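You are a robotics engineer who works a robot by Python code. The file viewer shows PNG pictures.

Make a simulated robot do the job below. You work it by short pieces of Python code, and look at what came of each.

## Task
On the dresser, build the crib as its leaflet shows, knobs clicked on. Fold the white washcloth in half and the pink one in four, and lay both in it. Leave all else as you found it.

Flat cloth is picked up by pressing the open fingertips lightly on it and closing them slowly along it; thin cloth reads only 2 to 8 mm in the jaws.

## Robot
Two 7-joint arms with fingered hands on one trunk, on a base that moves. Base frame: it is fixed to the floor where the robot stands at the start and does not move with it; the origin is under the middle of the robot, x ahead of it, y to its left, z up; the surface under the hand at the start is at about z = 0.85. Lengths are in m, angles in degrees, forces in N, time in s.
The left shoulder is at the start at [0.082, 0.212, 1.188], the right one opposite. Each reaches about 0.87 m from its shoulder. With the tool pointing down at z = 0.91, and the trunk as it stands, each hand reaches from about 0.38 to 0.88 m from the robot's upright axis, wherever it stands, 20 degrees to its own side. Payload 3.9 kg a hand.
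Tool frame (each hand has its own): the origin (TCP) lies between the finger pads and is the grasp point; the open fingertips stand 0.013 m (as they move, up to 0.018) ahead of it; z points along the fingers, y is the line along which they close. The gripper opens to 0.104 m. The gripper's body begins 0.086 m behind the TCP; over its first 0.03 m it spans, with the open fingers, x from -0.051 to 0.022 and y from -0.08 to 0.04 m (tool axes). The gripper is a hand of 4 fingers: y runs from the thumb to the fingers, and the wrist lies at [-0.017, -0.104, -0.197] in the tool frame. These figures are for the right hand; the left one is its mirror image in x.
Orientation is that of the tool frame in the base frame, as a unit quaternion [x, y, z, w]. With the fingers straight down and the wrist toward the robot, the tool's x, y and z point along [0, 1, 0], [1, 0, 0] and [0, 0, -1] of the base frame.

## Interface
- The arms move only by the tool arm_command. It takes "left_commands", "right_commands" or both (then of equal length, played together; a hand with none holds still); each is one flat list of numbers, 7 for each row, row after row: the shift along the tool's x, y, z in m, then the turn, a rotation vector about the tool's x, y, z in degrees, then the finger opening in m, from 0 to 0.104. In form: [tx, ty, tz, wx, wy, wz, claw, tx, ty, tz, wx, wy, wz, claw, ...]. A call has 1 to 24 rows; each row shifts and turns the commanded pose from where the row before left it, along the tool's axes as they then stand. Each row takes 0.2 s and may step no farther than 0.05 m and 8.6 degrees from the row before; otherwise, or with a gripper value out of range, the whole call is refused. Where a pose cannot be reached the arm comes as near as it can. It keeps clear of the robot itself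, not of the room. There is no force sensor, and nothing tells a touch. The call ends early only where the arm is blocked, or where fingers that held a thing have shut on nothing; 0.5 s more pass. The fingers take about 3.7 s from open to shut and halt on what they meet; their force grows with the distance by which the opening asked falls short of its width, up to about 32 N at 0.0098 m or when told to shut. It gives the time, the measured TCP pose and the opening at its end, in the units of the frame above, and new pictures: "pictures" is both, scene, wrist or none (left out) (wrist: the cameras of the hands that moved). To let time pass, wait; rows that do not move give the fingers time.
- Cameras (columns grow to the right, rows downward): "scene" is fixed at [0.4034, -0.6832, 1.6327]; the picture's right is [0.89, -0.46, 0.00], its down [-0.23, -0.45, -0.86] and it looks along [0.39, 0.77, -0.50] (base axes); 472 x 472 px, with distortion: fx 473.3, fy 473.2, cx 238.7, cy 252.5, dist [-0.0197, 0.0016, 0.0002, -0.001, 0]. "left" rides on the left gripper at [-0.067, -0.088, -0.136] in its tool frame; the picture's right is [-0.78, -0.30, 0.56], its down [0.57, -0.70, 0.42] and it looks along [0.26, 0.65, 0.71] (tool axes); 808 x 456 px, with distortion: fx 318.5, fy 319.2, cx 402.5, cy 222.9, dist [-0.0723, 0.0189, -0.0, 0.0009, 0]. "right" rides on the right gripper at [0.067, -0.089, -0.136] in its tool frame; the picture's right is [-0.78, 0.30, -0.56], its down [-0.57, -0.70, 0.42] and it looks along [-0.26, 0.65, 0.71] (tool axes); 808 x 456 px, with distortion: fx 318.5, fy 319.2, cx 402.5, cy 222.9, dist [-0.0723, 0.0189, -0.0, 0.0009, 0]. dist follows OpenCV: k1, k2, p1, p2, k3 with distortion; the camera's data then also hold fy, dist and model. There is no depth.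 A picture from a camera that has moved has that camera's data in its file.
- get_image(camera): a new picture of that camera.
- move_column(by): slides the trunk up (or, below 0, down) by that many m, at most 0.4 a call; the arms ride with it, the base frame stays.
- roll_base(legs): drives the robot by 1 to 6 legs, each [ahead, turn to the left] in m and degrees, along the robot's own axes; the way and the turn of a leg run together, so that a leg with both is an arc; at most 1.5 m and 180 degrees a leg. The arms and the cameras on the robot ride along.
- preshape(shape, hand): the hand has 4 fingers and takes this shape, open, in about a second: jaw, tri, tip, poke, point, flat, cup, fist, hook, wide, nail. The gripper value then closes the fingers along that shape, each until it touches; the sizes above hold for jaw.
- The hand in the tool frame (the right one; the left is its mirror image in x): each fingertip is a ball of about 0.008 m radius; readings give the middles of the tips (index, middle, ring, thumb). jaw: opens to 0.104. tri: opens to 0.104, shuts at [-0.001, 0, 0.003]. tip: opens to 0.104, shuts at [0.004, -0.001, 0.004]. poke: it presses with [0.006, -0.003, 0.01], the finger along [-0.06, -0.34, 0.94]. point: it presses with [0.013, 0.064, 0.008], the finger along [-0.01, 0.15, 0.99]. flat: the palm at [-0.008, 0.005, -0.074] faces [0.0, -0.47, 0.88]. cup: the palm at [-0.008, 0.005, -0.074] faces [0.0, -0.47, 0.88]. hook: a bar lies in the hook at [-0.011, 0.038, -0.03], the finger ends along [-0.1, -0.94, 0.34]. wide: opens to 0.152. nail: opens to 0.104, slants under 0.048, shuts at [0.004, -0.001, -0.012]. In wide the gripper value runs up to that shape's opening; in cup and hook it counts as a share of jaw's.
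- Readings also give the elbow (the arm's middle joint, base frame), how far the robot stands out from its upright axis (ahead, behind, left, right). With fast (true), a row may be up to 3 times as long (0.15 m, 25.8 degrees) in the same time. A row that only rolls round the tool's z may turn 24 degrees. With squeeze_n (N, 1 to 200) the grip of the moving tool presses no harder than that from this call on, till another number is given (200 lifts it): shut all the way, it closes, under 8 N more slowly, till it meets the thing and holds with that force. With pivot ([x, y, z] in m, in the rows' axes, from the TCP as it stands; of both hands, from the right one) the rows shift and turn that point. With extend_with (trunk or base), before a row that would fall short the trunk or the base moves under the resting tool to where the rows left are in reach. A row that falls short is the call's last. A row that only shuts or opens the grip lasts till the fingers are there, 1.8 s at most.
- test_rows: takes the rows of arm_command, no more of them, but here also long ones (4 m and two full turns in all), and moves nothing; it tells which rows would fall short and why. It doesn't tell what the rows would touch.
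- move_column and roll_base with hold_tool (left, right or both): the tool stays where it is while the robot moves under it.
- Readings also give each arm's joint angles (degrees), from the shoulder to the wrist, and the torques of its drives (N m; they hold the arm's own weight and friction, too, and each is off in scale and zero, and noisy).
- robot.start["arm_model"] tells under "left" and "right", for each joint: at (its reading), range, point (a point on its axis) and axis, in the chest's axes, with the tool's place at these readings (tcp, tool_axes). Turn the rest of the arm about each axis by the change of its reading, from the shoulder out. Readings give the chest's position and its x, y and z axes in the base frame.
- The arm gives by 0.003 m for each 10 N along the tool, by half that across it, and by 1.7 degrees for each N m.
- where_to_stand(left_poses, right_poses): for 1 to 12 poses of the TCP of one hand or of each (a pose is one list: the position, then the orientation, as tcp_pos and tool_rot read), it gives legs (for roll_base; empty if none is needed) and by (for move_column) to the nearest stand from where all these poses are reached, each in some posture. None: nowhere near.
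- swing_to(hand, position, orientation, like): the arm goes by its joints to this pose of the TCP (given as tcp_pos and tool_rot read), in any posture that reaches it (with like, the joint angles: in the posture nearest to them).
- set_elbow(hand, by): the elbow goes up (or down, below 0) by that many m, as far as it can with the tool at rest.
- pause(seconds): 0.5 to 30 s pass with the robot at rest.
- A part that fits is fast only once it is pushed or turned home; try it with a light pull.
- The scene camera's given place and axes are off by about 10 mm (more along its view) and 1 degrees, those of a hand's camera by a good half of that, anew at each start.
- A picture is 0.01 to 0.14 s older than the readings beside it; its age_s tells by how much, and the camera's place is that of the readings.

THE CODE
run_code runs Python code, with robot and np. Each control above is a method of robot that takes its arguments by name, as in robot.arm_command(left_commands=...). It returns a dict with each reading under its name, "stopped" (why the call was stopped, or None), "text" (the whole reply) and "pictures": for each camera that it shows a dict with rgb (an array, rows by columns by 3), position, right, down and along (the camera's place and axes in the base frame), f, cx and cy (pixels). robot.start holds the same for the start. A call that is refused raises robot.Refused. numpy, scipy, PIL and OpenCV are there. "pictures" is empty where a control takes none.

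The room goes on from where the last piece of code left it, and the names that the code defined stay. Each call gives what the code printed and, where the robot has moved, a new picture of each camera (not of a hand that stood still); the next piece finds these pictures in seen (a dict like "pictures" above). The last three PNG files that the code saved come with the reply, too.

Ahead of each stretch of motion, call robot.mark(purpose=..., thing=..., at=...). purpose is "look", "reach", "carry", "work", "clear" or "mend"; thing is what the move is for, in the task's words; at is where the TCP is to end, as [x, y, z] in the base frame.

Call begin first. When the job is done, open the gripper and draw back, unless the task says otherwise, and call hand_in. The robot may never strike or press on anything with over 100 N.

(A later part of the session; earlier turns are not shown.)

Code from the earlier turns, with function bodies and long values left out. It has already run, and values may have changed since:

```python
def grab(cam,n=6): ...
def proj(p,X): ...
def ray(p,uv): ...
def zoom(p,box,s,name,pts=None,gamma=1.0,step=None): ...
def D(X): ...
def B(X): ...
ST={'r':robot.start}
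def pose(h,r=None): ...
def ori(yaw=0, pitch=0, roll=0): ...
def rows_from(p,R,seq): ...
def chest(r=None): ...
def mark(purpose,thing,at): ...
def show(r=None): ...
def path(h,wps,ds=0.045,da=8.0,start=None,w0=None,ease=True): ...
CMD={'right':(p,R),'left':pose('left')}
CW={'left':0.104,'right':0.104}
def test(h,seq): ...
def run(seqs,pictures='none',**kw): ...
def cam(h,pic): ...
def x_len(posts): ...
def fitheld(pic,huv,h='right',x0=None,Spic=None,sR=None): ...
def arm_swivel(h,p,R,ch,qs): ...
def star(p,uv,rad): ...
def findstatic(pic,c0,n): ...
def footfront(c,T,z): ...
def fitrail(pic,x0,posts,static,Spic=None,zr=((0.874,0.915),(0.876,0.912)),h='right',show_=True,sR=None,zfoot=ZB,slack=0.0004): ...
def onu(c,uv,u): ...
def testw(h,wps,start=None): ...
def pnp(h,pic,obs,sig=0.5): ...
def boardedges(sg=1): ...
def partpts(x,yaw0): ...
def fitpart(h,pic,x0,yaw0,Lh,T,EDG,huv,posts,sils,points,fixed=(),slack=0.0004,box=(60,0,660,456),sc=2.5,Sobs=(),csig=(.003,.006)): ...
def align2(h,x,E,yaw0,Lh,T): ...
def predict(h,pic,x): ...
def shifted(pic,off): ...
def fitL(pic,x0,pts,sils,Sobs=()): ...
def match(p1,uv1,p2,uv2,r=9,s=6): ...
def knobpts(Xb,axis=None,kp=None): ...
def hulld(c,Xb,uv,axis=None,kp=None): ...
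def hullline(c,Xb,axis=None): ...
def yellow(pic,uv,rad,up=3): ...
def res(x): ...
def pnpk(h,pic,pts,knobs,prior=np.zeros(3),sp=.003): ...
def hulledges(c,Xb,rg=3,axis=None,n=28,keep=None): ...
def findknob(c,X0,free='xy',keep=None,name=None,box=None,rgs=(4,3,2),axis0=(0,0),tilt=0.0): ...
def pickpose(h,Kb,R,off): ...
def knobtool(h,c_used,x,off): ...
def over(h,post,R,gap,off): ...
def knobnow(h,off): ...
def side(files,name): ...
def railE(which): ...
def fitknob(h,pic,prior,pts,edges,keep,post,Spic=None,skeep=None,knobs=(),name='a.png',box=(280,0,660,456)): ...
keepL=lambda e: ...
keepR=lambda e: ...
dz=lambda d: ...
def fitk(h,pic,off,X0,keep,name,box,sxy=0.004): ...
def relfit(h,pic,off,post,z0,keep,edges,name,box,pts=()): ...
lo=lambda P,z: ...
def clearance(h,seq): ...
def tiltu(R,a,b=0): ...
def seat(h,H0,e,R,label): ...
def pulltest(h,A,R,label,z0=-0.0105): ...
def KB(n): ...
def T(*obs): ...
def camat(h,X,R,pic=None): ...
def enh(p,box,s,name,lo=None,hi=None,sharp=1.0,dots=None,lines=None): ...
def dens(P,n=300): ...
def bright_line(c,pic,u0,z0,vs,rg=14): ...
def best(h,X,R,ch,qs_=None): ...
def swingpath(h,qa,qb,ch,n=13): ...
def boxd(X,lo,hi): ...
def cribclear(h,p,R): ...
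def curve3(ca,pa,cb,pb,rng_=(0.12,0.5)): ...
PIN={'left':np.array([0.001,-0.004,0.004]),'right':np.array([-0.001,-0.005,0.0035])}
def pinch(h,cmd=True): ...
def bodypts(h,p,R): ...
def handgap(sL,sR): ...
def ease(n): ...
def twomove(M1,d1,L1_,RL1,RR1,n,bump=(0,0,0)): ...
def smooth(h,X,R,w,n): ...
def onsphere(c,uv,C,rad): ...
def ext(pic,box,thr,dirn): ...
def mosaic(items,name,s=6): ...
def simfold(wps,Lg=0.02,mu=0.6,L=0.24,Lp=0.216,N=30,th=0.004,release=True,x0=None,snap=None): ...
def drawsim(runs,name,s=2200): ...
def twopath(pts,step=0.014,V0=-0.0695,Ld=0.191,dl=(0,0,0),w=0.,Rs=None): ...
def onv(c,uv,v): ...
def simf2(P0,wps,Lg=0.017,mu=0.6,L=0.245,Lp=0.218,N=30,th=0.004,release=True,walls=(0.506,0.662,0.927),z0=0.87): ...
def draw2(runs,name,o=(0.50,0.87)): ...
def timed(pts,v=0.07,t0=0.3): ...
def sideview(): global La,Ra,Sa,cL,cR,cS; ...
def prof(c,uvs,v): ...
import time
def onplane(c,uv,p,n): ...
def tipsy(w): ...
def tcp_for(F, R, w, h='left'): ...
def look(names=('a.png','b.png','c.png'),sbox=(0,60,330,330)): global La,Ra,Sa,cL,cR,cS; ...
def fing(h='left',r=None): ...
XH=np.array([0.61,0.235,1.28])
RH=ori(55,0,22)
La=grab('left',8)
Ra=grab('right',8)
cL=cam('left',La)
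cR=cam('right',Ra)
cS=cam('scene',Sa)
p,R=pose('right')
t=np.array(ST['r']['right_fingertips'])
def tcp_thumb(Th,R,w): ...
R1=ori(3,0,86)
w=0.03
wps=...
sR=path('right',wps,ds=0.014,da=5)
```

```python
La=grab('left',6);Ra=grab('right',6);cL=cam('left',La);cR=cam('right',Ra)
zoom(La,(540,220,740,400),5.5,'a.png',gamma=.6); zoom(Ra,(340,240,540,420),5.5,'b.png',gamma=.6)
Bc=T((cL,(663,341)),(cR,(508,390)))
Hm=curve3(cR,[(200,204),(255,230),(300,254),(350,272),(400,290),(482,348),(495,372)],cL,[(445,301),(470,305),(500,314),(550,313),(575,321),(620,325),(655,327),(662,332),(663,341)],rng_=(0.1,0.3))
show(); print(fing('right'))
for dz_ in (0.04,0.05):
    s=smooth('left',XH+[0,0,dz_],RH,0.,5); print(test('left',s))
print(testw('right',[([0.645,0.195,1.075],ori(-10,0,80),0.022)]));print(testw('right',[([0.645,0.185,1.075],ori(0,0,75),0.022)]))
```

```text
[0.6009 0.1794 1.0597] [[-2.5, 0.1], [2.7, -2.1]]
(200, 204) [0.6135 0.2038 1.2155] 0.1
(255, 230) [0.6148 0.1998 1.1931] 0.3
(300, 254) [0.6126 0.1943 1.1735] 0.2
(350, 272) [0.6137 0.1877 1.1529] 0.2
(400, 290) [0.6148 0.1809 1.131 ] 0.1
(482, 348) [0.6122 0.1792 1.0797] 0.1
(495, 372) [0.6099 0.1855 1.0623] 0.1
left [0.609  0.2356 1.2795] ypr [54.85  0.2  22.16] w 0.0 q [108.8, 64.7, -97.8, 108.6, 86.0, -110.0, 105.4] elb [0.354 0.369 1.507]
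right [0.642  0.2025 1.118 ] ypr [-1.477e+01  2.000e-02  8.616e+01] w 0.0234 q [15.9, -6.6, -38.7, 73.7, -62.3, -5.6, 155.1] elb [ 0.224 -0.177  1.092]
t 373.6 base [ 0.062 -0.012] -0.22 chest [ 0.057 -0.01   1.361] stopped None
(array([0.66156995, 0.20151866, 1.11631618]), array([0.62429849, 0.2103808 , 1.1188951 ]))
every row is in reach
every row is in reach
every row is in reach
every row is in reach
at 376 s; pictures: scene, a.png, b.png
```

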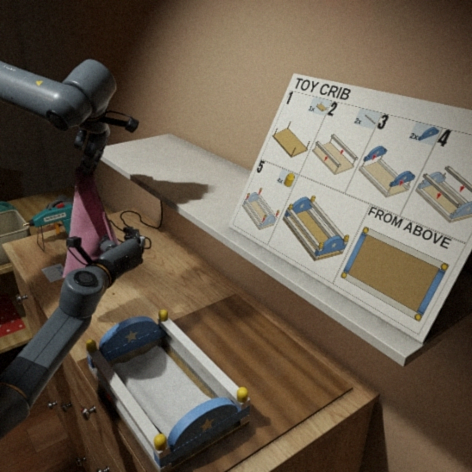

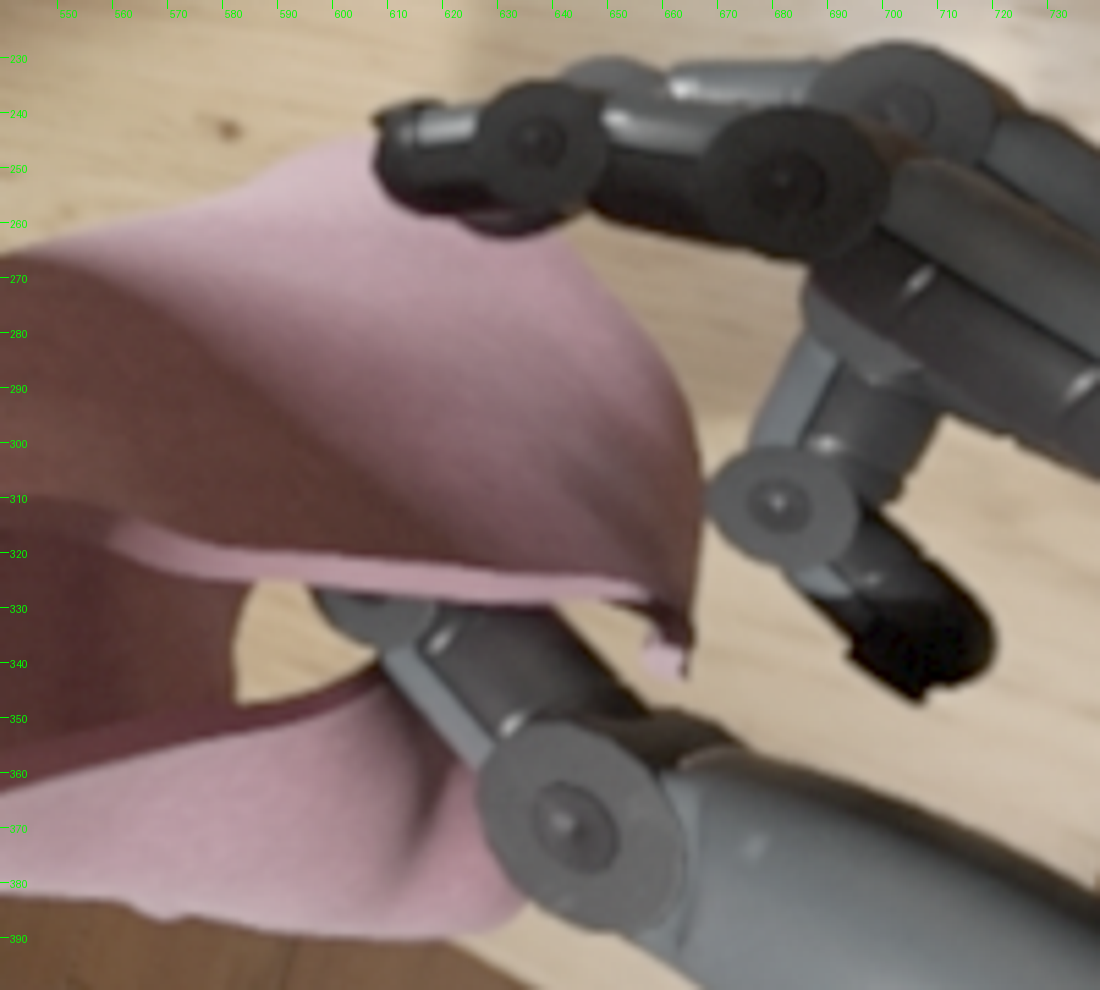

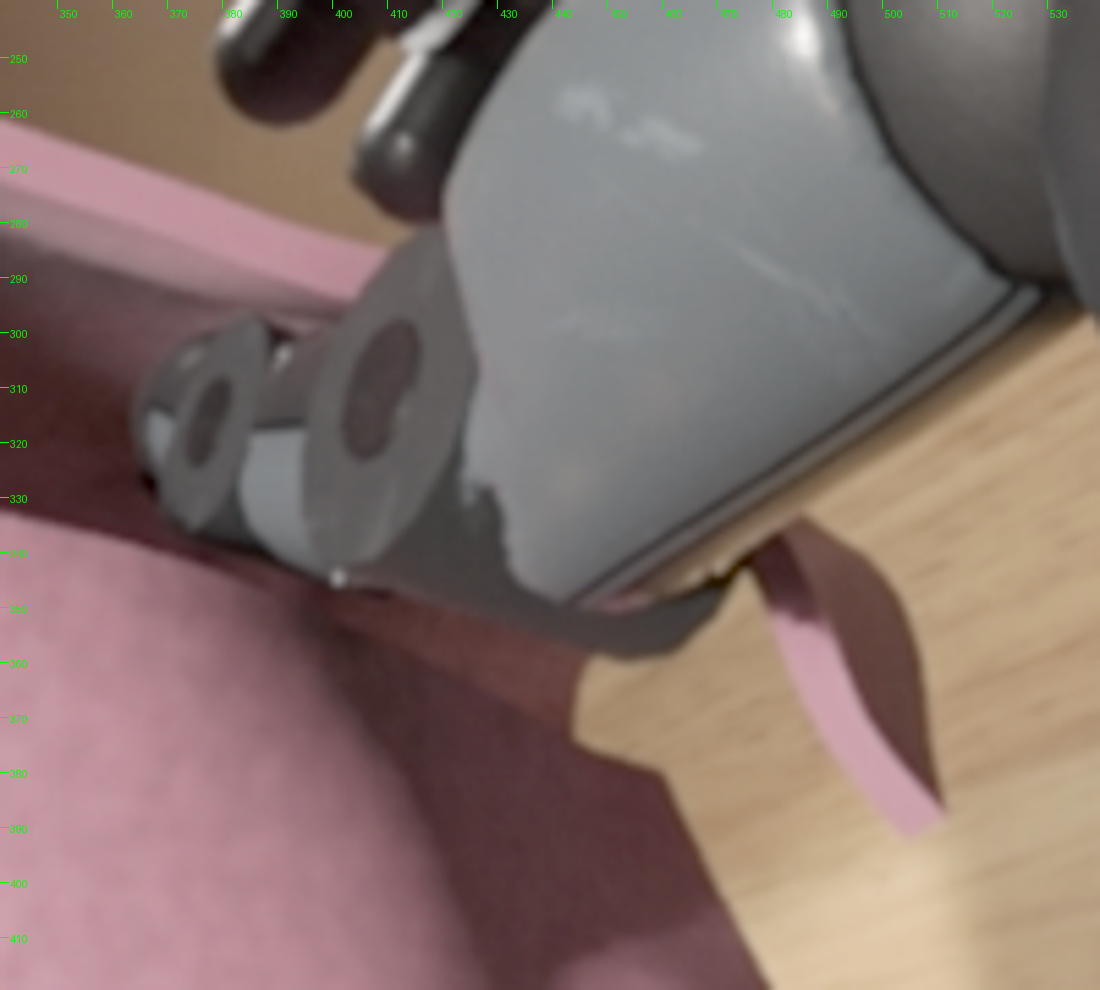

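```python
CW['right']=0.023
RG=ori(-18,0,80); XG=tcp_thumb([0.624,0.195,1.101],RG,0.014)
sR=smooth('right',XG,RG,0.014,6); sR=[(p,R,float(np.interp(i,[0,5],[0.023,0.014]))) for i,(p,R,w) in enumerate(sR)]
sL=smooth('left',XH+[0,0,0.025],RH,0.,6)
tt=(test('right',sR),test('left',sL)); print(tt,XG)
if all('every' in t for t in tt):
    mark('reach','pink washcloth',XG)
    r=run({'left':sL,'right':sR}); time.sleep(3.7)
    look(sbox=(0,100,300,400))
    zoom(La,(540,220,740,400),5.5,'a.png',gamma=.6); zoom(Ra,(300,200,540,420),5,'b.png',gamma=.6)
```

```text
('every row is in reach', 'every row is in reach') [0.63890119 0.18746604 1.10145149]
left at [0.609  0.2353 1.3042] err mm [-1.   0.3 -0.8] deg [-0.05  0.24 -0.04] w 0.0 q [120.5, 63.3, -108.4, 107.0, 92.5, -105.5, 103.3] elb [0.34 0.35 1.55] t 377.5
right at [0.6392 0.1874 1.1016] err mm [ 0.3 -0.1  0.1] deg [-0.03  0.15 -0.36] w 0.0153 q [21.5, 4.4, -50.5, 79.5, -50.9, -20.9, 155.6] elb [ 0.25 -0.22  1.1 ] t 377.5
at 378 s; pictures: scene, right, left, c.png, a.png, b.png
```

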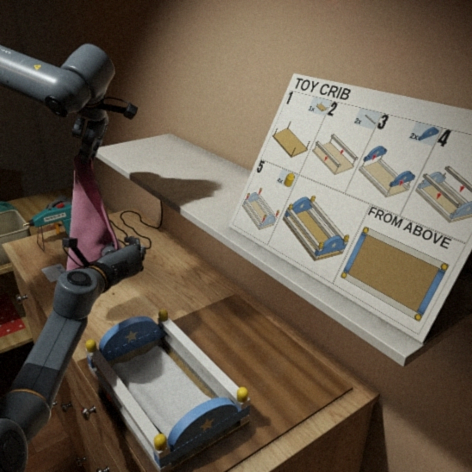

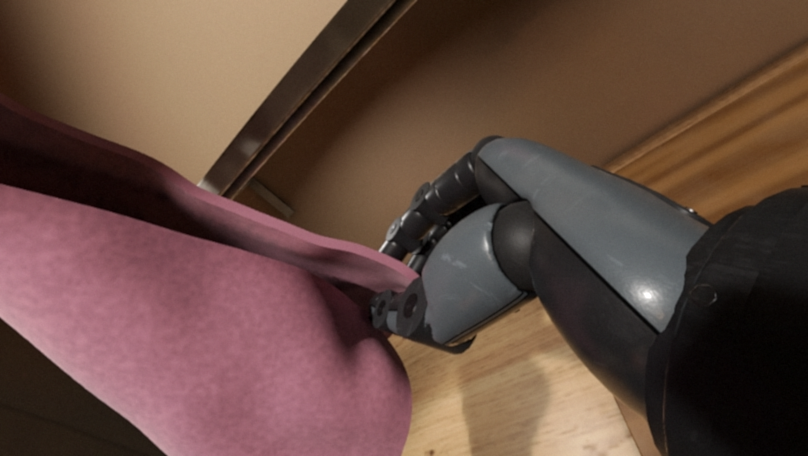

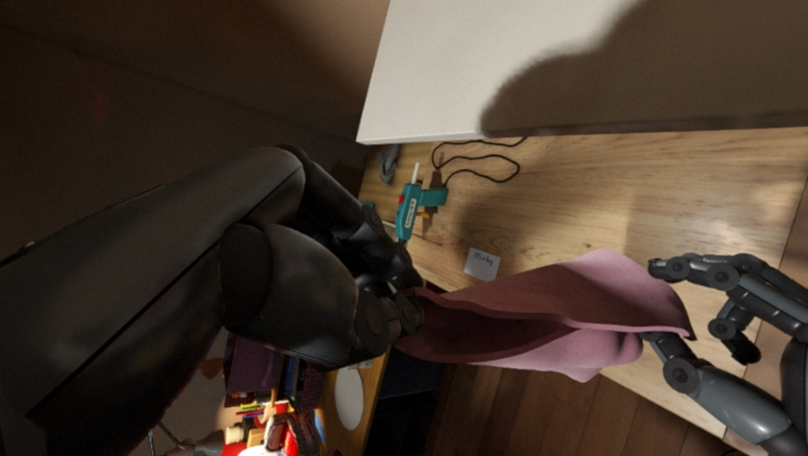

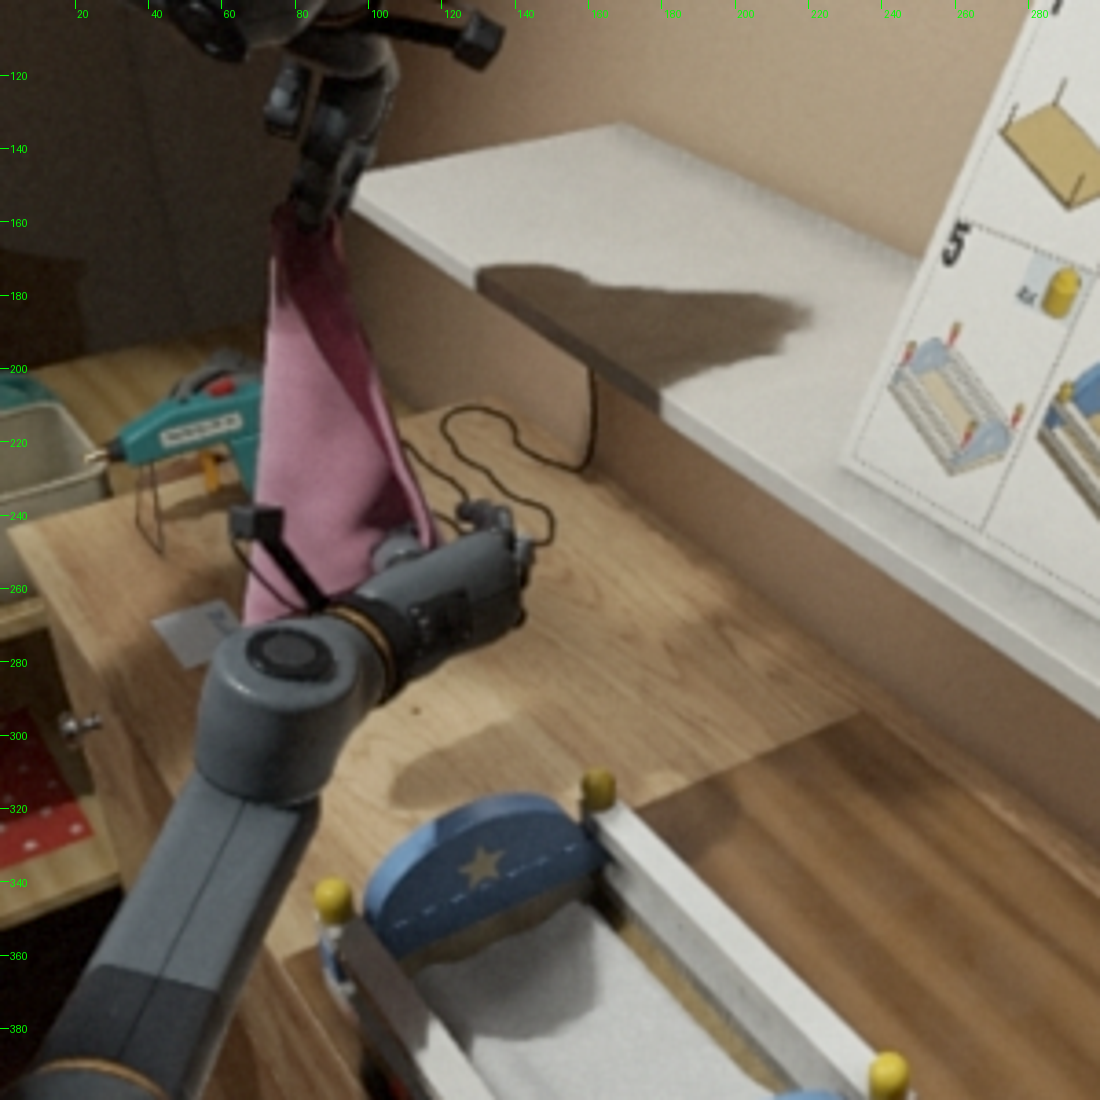

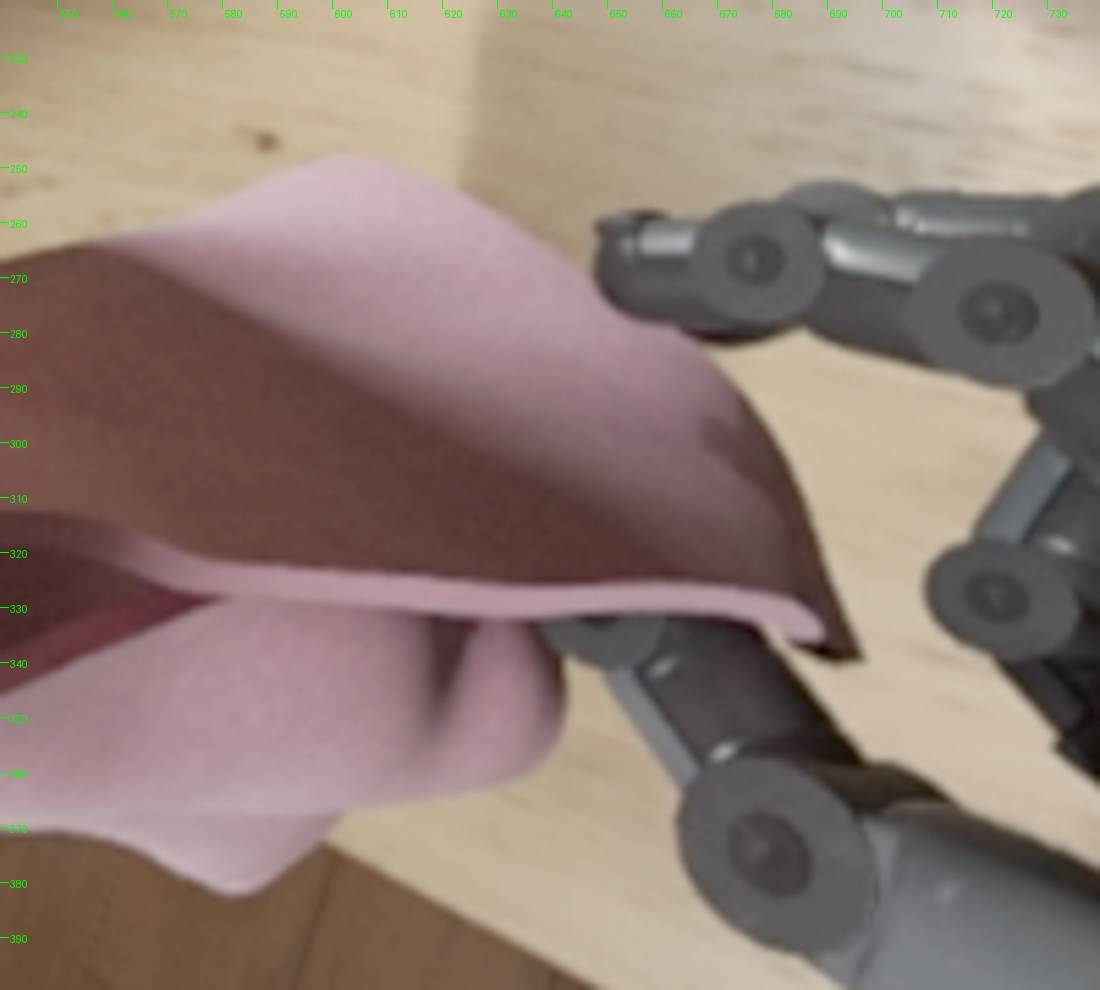

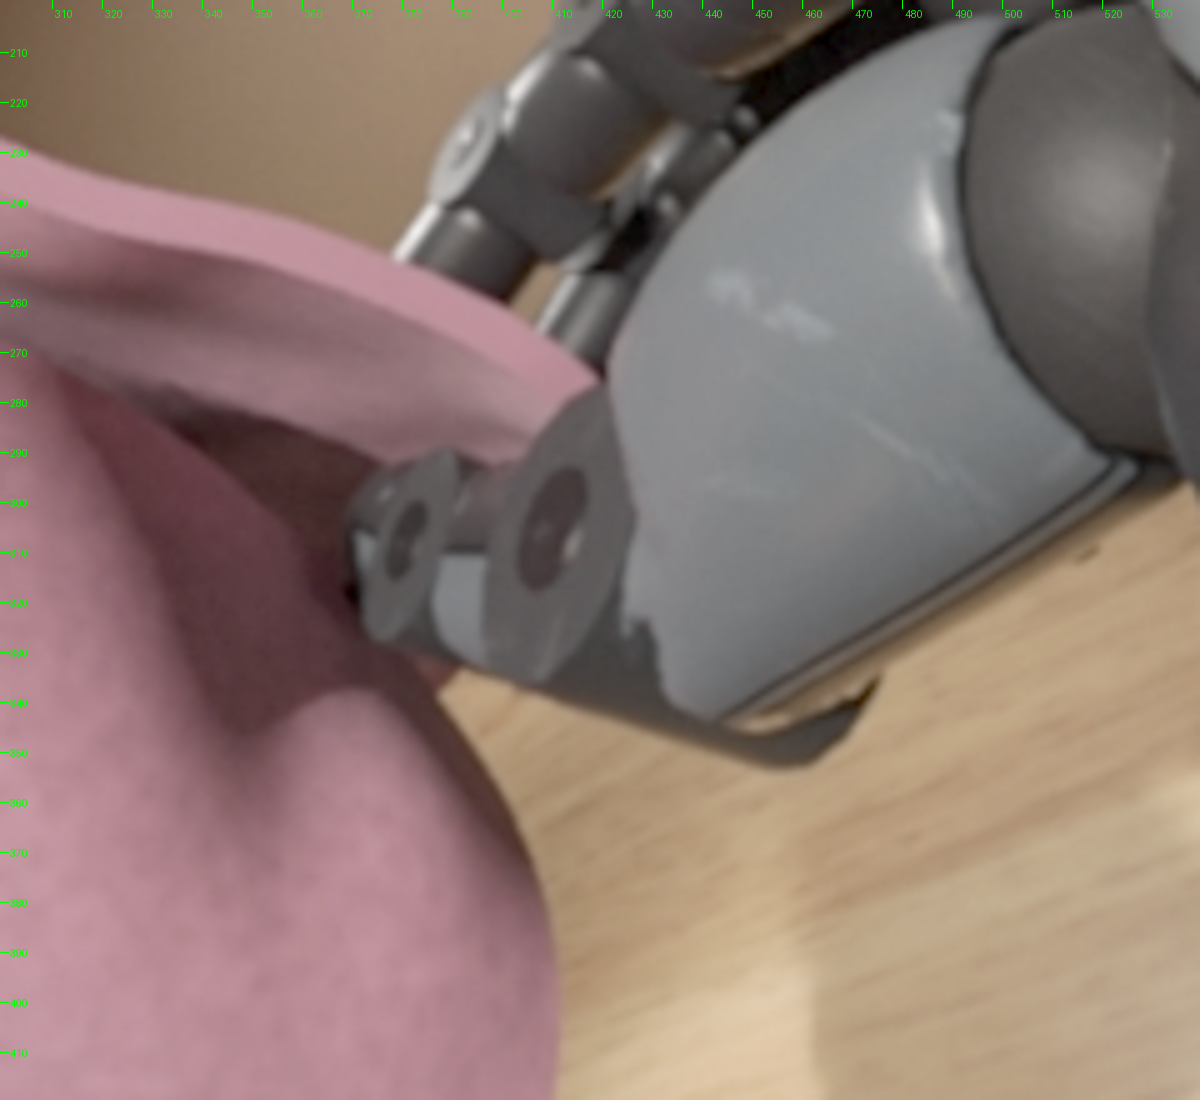

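```python
Hm=curve3(cR,[(200,190),(250,215),(300,234),(345,246),(380,258),(400,268),(415,279)],cL,[(500,314),(550,313),(575,324),(620,327),(650,328),(675,328),(685,331),(689,335),(696,339)],rng_=(0.1,0.3))
p,R=pose('right'); print(R.inv().apply(B(Hm)-p).round(3))
PL=pinch('left',False); d=D(ray(cL,np.array([696.,339]))); o=D(cL['position'])
for Ld in (0.224,0.229,0.234):
    ts=np.linspace(0.2,0.4,2001); X=o+np.outer(ts,d); i=np.argmin(abs(np.linalg.norm(X-PL,axis=1)-Ld)); print(Ld,X[i].round(3),R.inv().apply(B(X[i])-p).round(3))
print(ST['r']['right_fingertips'],proj(cL,p+R.apply(np.array(ST['r']['right_fingertips']))).round(1))
```

```text
(200, 190) [0.6119 0.1919 1.2016] 0.1
(250, 215) [0.6125 0.1873 1.1826] 0.3
(300, 234) [0.614  0.1808 1.1638] 0.0
(345, 246) [0.6164 0.1731 1.147 ] 0.1
(380, 258) [0.6183 0.1678 1.132 ] 0.3
(400, 268) [0.6191 0.1656 1.1218] 0.3
(415, 279) [0.6183 0.1644 1.1131] 0.2
[[ 0.098 -0.028 -0.022]
 [ 0.078 -0.026 -0.023]
 [ 0.059 -0.022 -0.025]
 [ 0.041 -0.017 -0.028]
 [ 0.026 -0.014 -0.03 ]
 [ 0.015 -0.012 -0.03 ]
 [ 0.006 -0.013 -0.03 ]]
0.224 [0.613 0.158 1.09 ] [-0.018 -0.016 -0.033]
0.229 [0.612 0.159 1.084] [-0.023 -0.017 -0.031]
0.234 [0.612 0.16  1.079] [-0.029 -0.018 -0.03 ]
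[[0.0081, 0.0153, 0.0042], [-0.0115, 0.0159, 0.0032], [-0.0299, -0.0071, -0.0539], [-0.0005, -0.0149, 0.0032]] [[657.8 268.9]
 [671.8 273.7]
 [744.5 353.5]
 [640.3 303.1]]
at 378 s; pictures: none, as the robot has not moved
```

```python
p,R=CMD['right']; X1=D(p+R.apply([0.001,-0.003,-0.012]))
sR=smooth('right',X1,R,0.014,3)+[(B(X1),R,0.014),(B(X1),R,0.0)]
mark('reach','pink washcloth',X1)
r=run({'right':sR},squeeze_n=20); time.sleep(1.5)
look(sbox=(0,100,300,400)); print(r['right_fingertips'])
zoom(La,(560,220,760,400),5.5,'a.png',gamma=.6); zoom(Ra,(300,200,540,420),5,'b.png',gamma=.6)
```

```text
right at [0.6335 0.1776 1.105 ] err mm [1.  0.2 0.5] deg [-0.03  0.15 -0.36] w 0.0 q [20.6, 6.6, -51.3, 82.9, -48.6, -22.0, 154.1] elb [ 0.25 -0.24  1.1 ] t 380.6
[[0.0076, 0.0037, 0.0056], [-0.0109, 0.0016, 0.0037], [-0.0295, -0.0071, -0.0589], [-0.0008, -0.0103, 0.0042]]
at 381 s; pictures: scene, right, c.png, a.png, b.png
```

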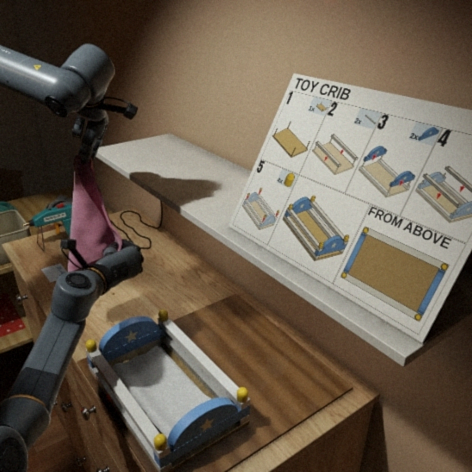

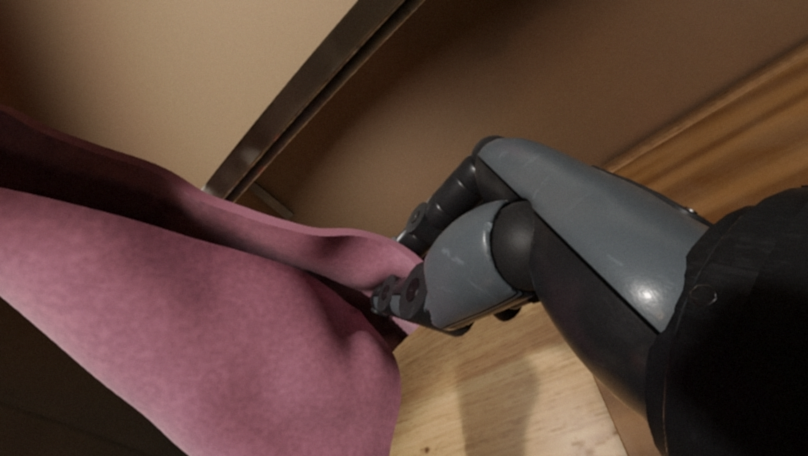

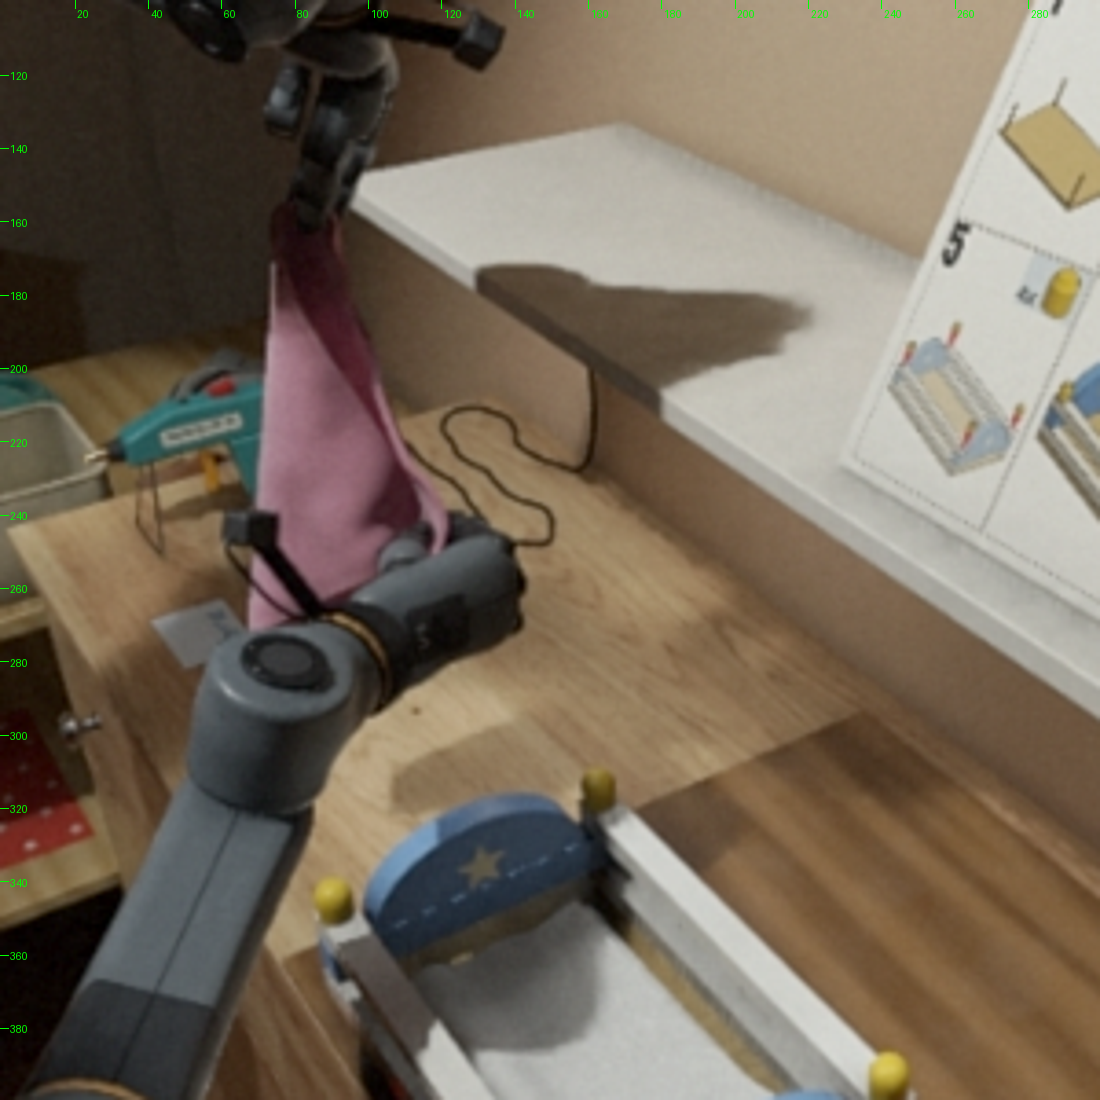

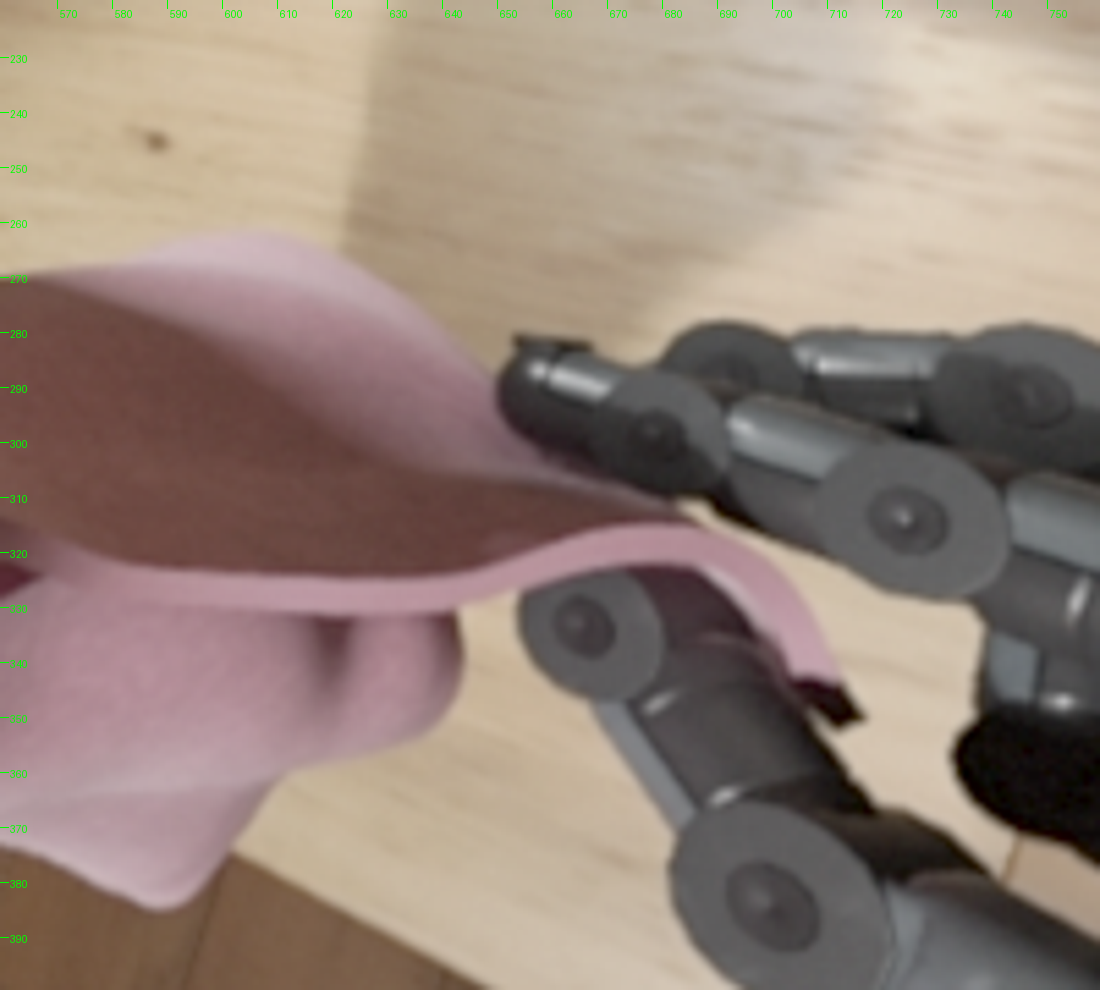

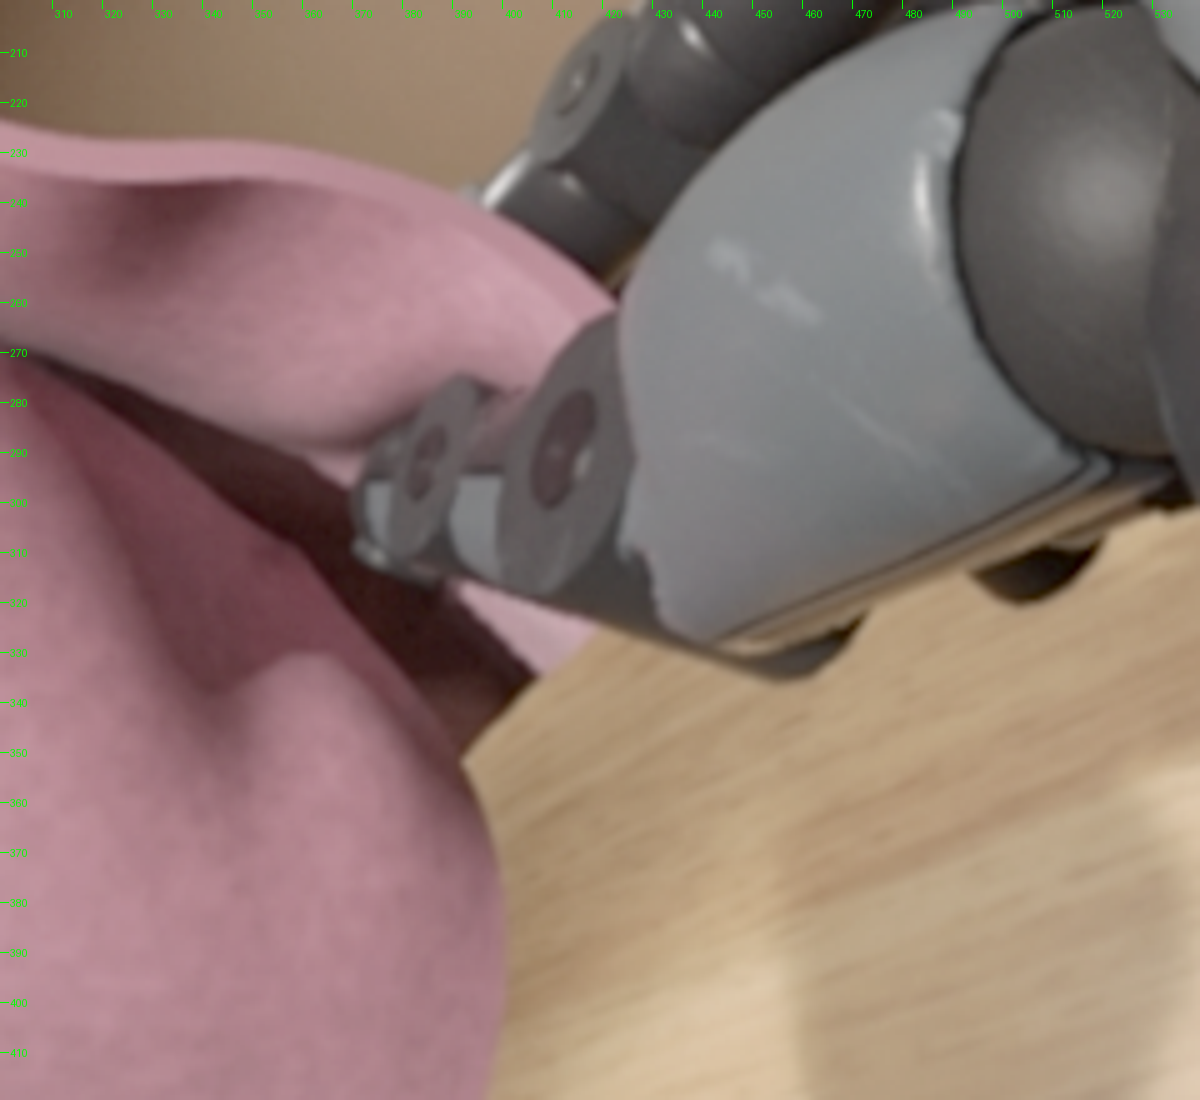

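```python
Hm=curve3(cR,[(250,212),(300,228),(345,231),(380,238),(400,246),(420,260)],cL,[(550,313),(575,324),(620,327),(645,326),(662,321),(680,318),(692,323),(705,338),(712,349)],rng_=(0.1,0.3))
p,R=pose('right'); print(R.inv().apply(B(Hm)-p).round(3))
PIN['left']=np.array([0.001,-0.002,0.003]); PIN['right']=np.array([-0.001,-0.004,0.004])
a,b=pinch('left'),pinch('right'); print(a,b,np.linalg.norm(a-b))
for h in ('left','right'): print(h,CMD[h][1].inv().apply(B((b-a) if h=='left' else (a-b))).round(3))
ch=chest()
qRs=[ST['r']['right_joint angles'],[60,10,-80,90,30,-70,80]]; qLs=[ST['r']['left_joint angles'],[30,60,-30,100,80,-50,10]]
for V0 in (0.29,0.31):
  for u,z in ((0.50,1.11),(0.62,1.0),(0.54,0.885)):
    print(V0,u,z,arm_swivel('right',B([u,V0-0.103,z]),ori(15,0,0),ch,qRs)[:1],arm_swivel('left',B([u,V0+0.103,z]),ori(-5,0,-35),ch,qLs)[:1])
```

```text
(250, 212) [0.6142 0.1831 1.1864] 0.2
(300, 228) [0.6168 0.1755 1.1671] 0.2
(345, 231) [0.6238 0.1666 1.1508] 0.1
(380, 238) [0.6281 0.1599 1.1357] 0.2
(400, 246) [0.6254 0.1543 1.1276] 0.1
(420, 260) [0.6194 0.1493 1.119 ] 0.1
[[ 0.08  -0.02  -0.015]
 [ 0.06  -0.015 -0.018]
 [ 0.043 -0.006 -0.021]
 [ 0.027  0.    -0.024]
 [ 0.018 -0.    -0.028]
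 [ 0.008 -0.004 -0.033]]
[0.60717276 0.2345381  1.30259306] [0.62980922 0.1821363  1.10284067] 0.2077483421943968
left [-0.12  -0.03   0.167]
right [ 0.204 -0.038  0.008]
0.29 0.5 1.11 [(21, [65.0, 10.0, -74.0, 104.0, 27.0, -94.0, 84.0], [0.4, -0.2, 1.24])] [(28, [-17.0, 48.0, 29.0, 116.0, 89.0, -75.0, 7.0], [0.08, 0.44, 1.18])]
0.29 0.62 1.0 [(28, [64.0, 5.0, -79.0, 73.0, 27.0, -68.0, 76.0], [0.39, -0.18, 1.23])] [(46, [15.0, 74.0, -27.0, 83.0, 118.0, -42.0, -11.0], [0.2, 0.48, 1.28])]
0.29 0.54 0.885 [(25, [52.0, 2.0, -90.0, 71.0, 13.0, -64.0, 88.0], [0.35, -0.18, 1.18])] [(34, [5.0, 70.0, -31.0, 80.0, 130.0, -35.0, -32.0], [0.17, 0.48, 1.25])]
0.31 0.5 1.11 [(22, [66.0, 6.0, -74.0, 100.0, 28.0, -93.0, 84.0], [0.4, -0.18, 1.25])] [(32, [-16.0, 49.0, 30.0, 112.0, 91.0, -76.0, 4.0], [0.08, 0.44, 1.19])]
0.31 0.62 1.0 [(24, [65.0, 1.0, -79.0, 68.0, 27.0, -67.0, 76.0], [0.39, -0.16, 1.24])] [(43, [16.0, 73.0, -26.0, 79.0, 121.0, -45.0, -15.0], [0.21, 0.48, 1.28])]
0.31 0.54 0.885 [(20, [52.0, -3.0, -90.0, 65.0, 14.0, -63.0, 88.0], [0.35, -0.16, 1.18])] [(32, [6.0, 69.0, -31.0, 75.0, 132.0, -39.0, -35.0], [0.18, 0.48, 1.25])]
at 381 s; pictures: none, as the robot has not moved
```

```python
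RL1=ori(-5,0,-42); RR1=ori(12,0,8); dd=np.array([0,0.206,0.021])
sL,sR=twomove([0.54,0.30,1.15],dd,0.206,RL1,RR1,24)
print(handgap(sL,sR),clearance('left',sL),clearance('right',sR),max(np.degrees((a[1].inv()*b[1]).magnitude()) for a,b in zip(sL,sL[1:])))
print(test('left',sL)[:250]);print(test('right',sR)[:250])
def test2(sL,sR): return robot.test_rows(left_commands=rows_from(*CMD['left'],sL),right_commands=rows_from(*CMD['right'],sR))['text'].split('\n')[0][:300]
print(test2(sL,sR))
```

```text
0.145 0.078 0.061 6.378686164750403
every row is in reach
every row is in reach
every row is in reach
at 381 s; pictures: scene
```

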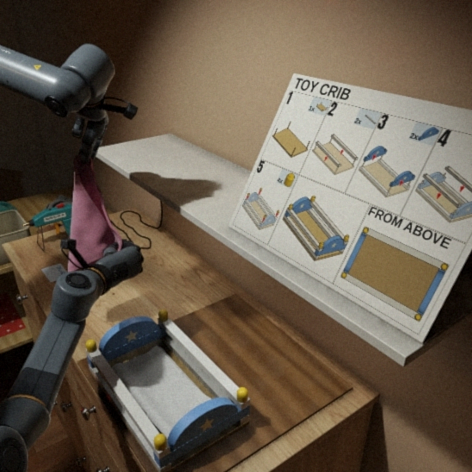

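```python
sL,sR=twomove([0.54,0.30,1.15],dd,0.203,RL1,RR1,22)
mark('work','pink washcloth',D(sR[-1][0]))
r=run({'left':sL,'right':sR}); time.sleep(3.7)
look(sbox=(0,130,270,400))
```

```text
left at [0.5406 0.4028 1.1631] err mm [-1.5  0.7 -0.1] deg [ 0.13 -0.01  0.09] w 0.0 q [112.8, 114.3, -131.7, 100.1, 158.6, -44.9, -23.9] elb [0.14 0.49 1.45] t 386.2
right at [0.5447 0.2007 1.1434] err mm [ 0.9  0.4 -0.4] deg [ 0.09  0.1  -0.13] w 0.0 q [76.1, 15.8, -75.5, 101.6, 39.1, -81.8, 92.6] elb [ 0.43 -0.21  1.31] t 386.2
at 388 s; pictures: scene, right, left, a.png, b.png, c.png
```

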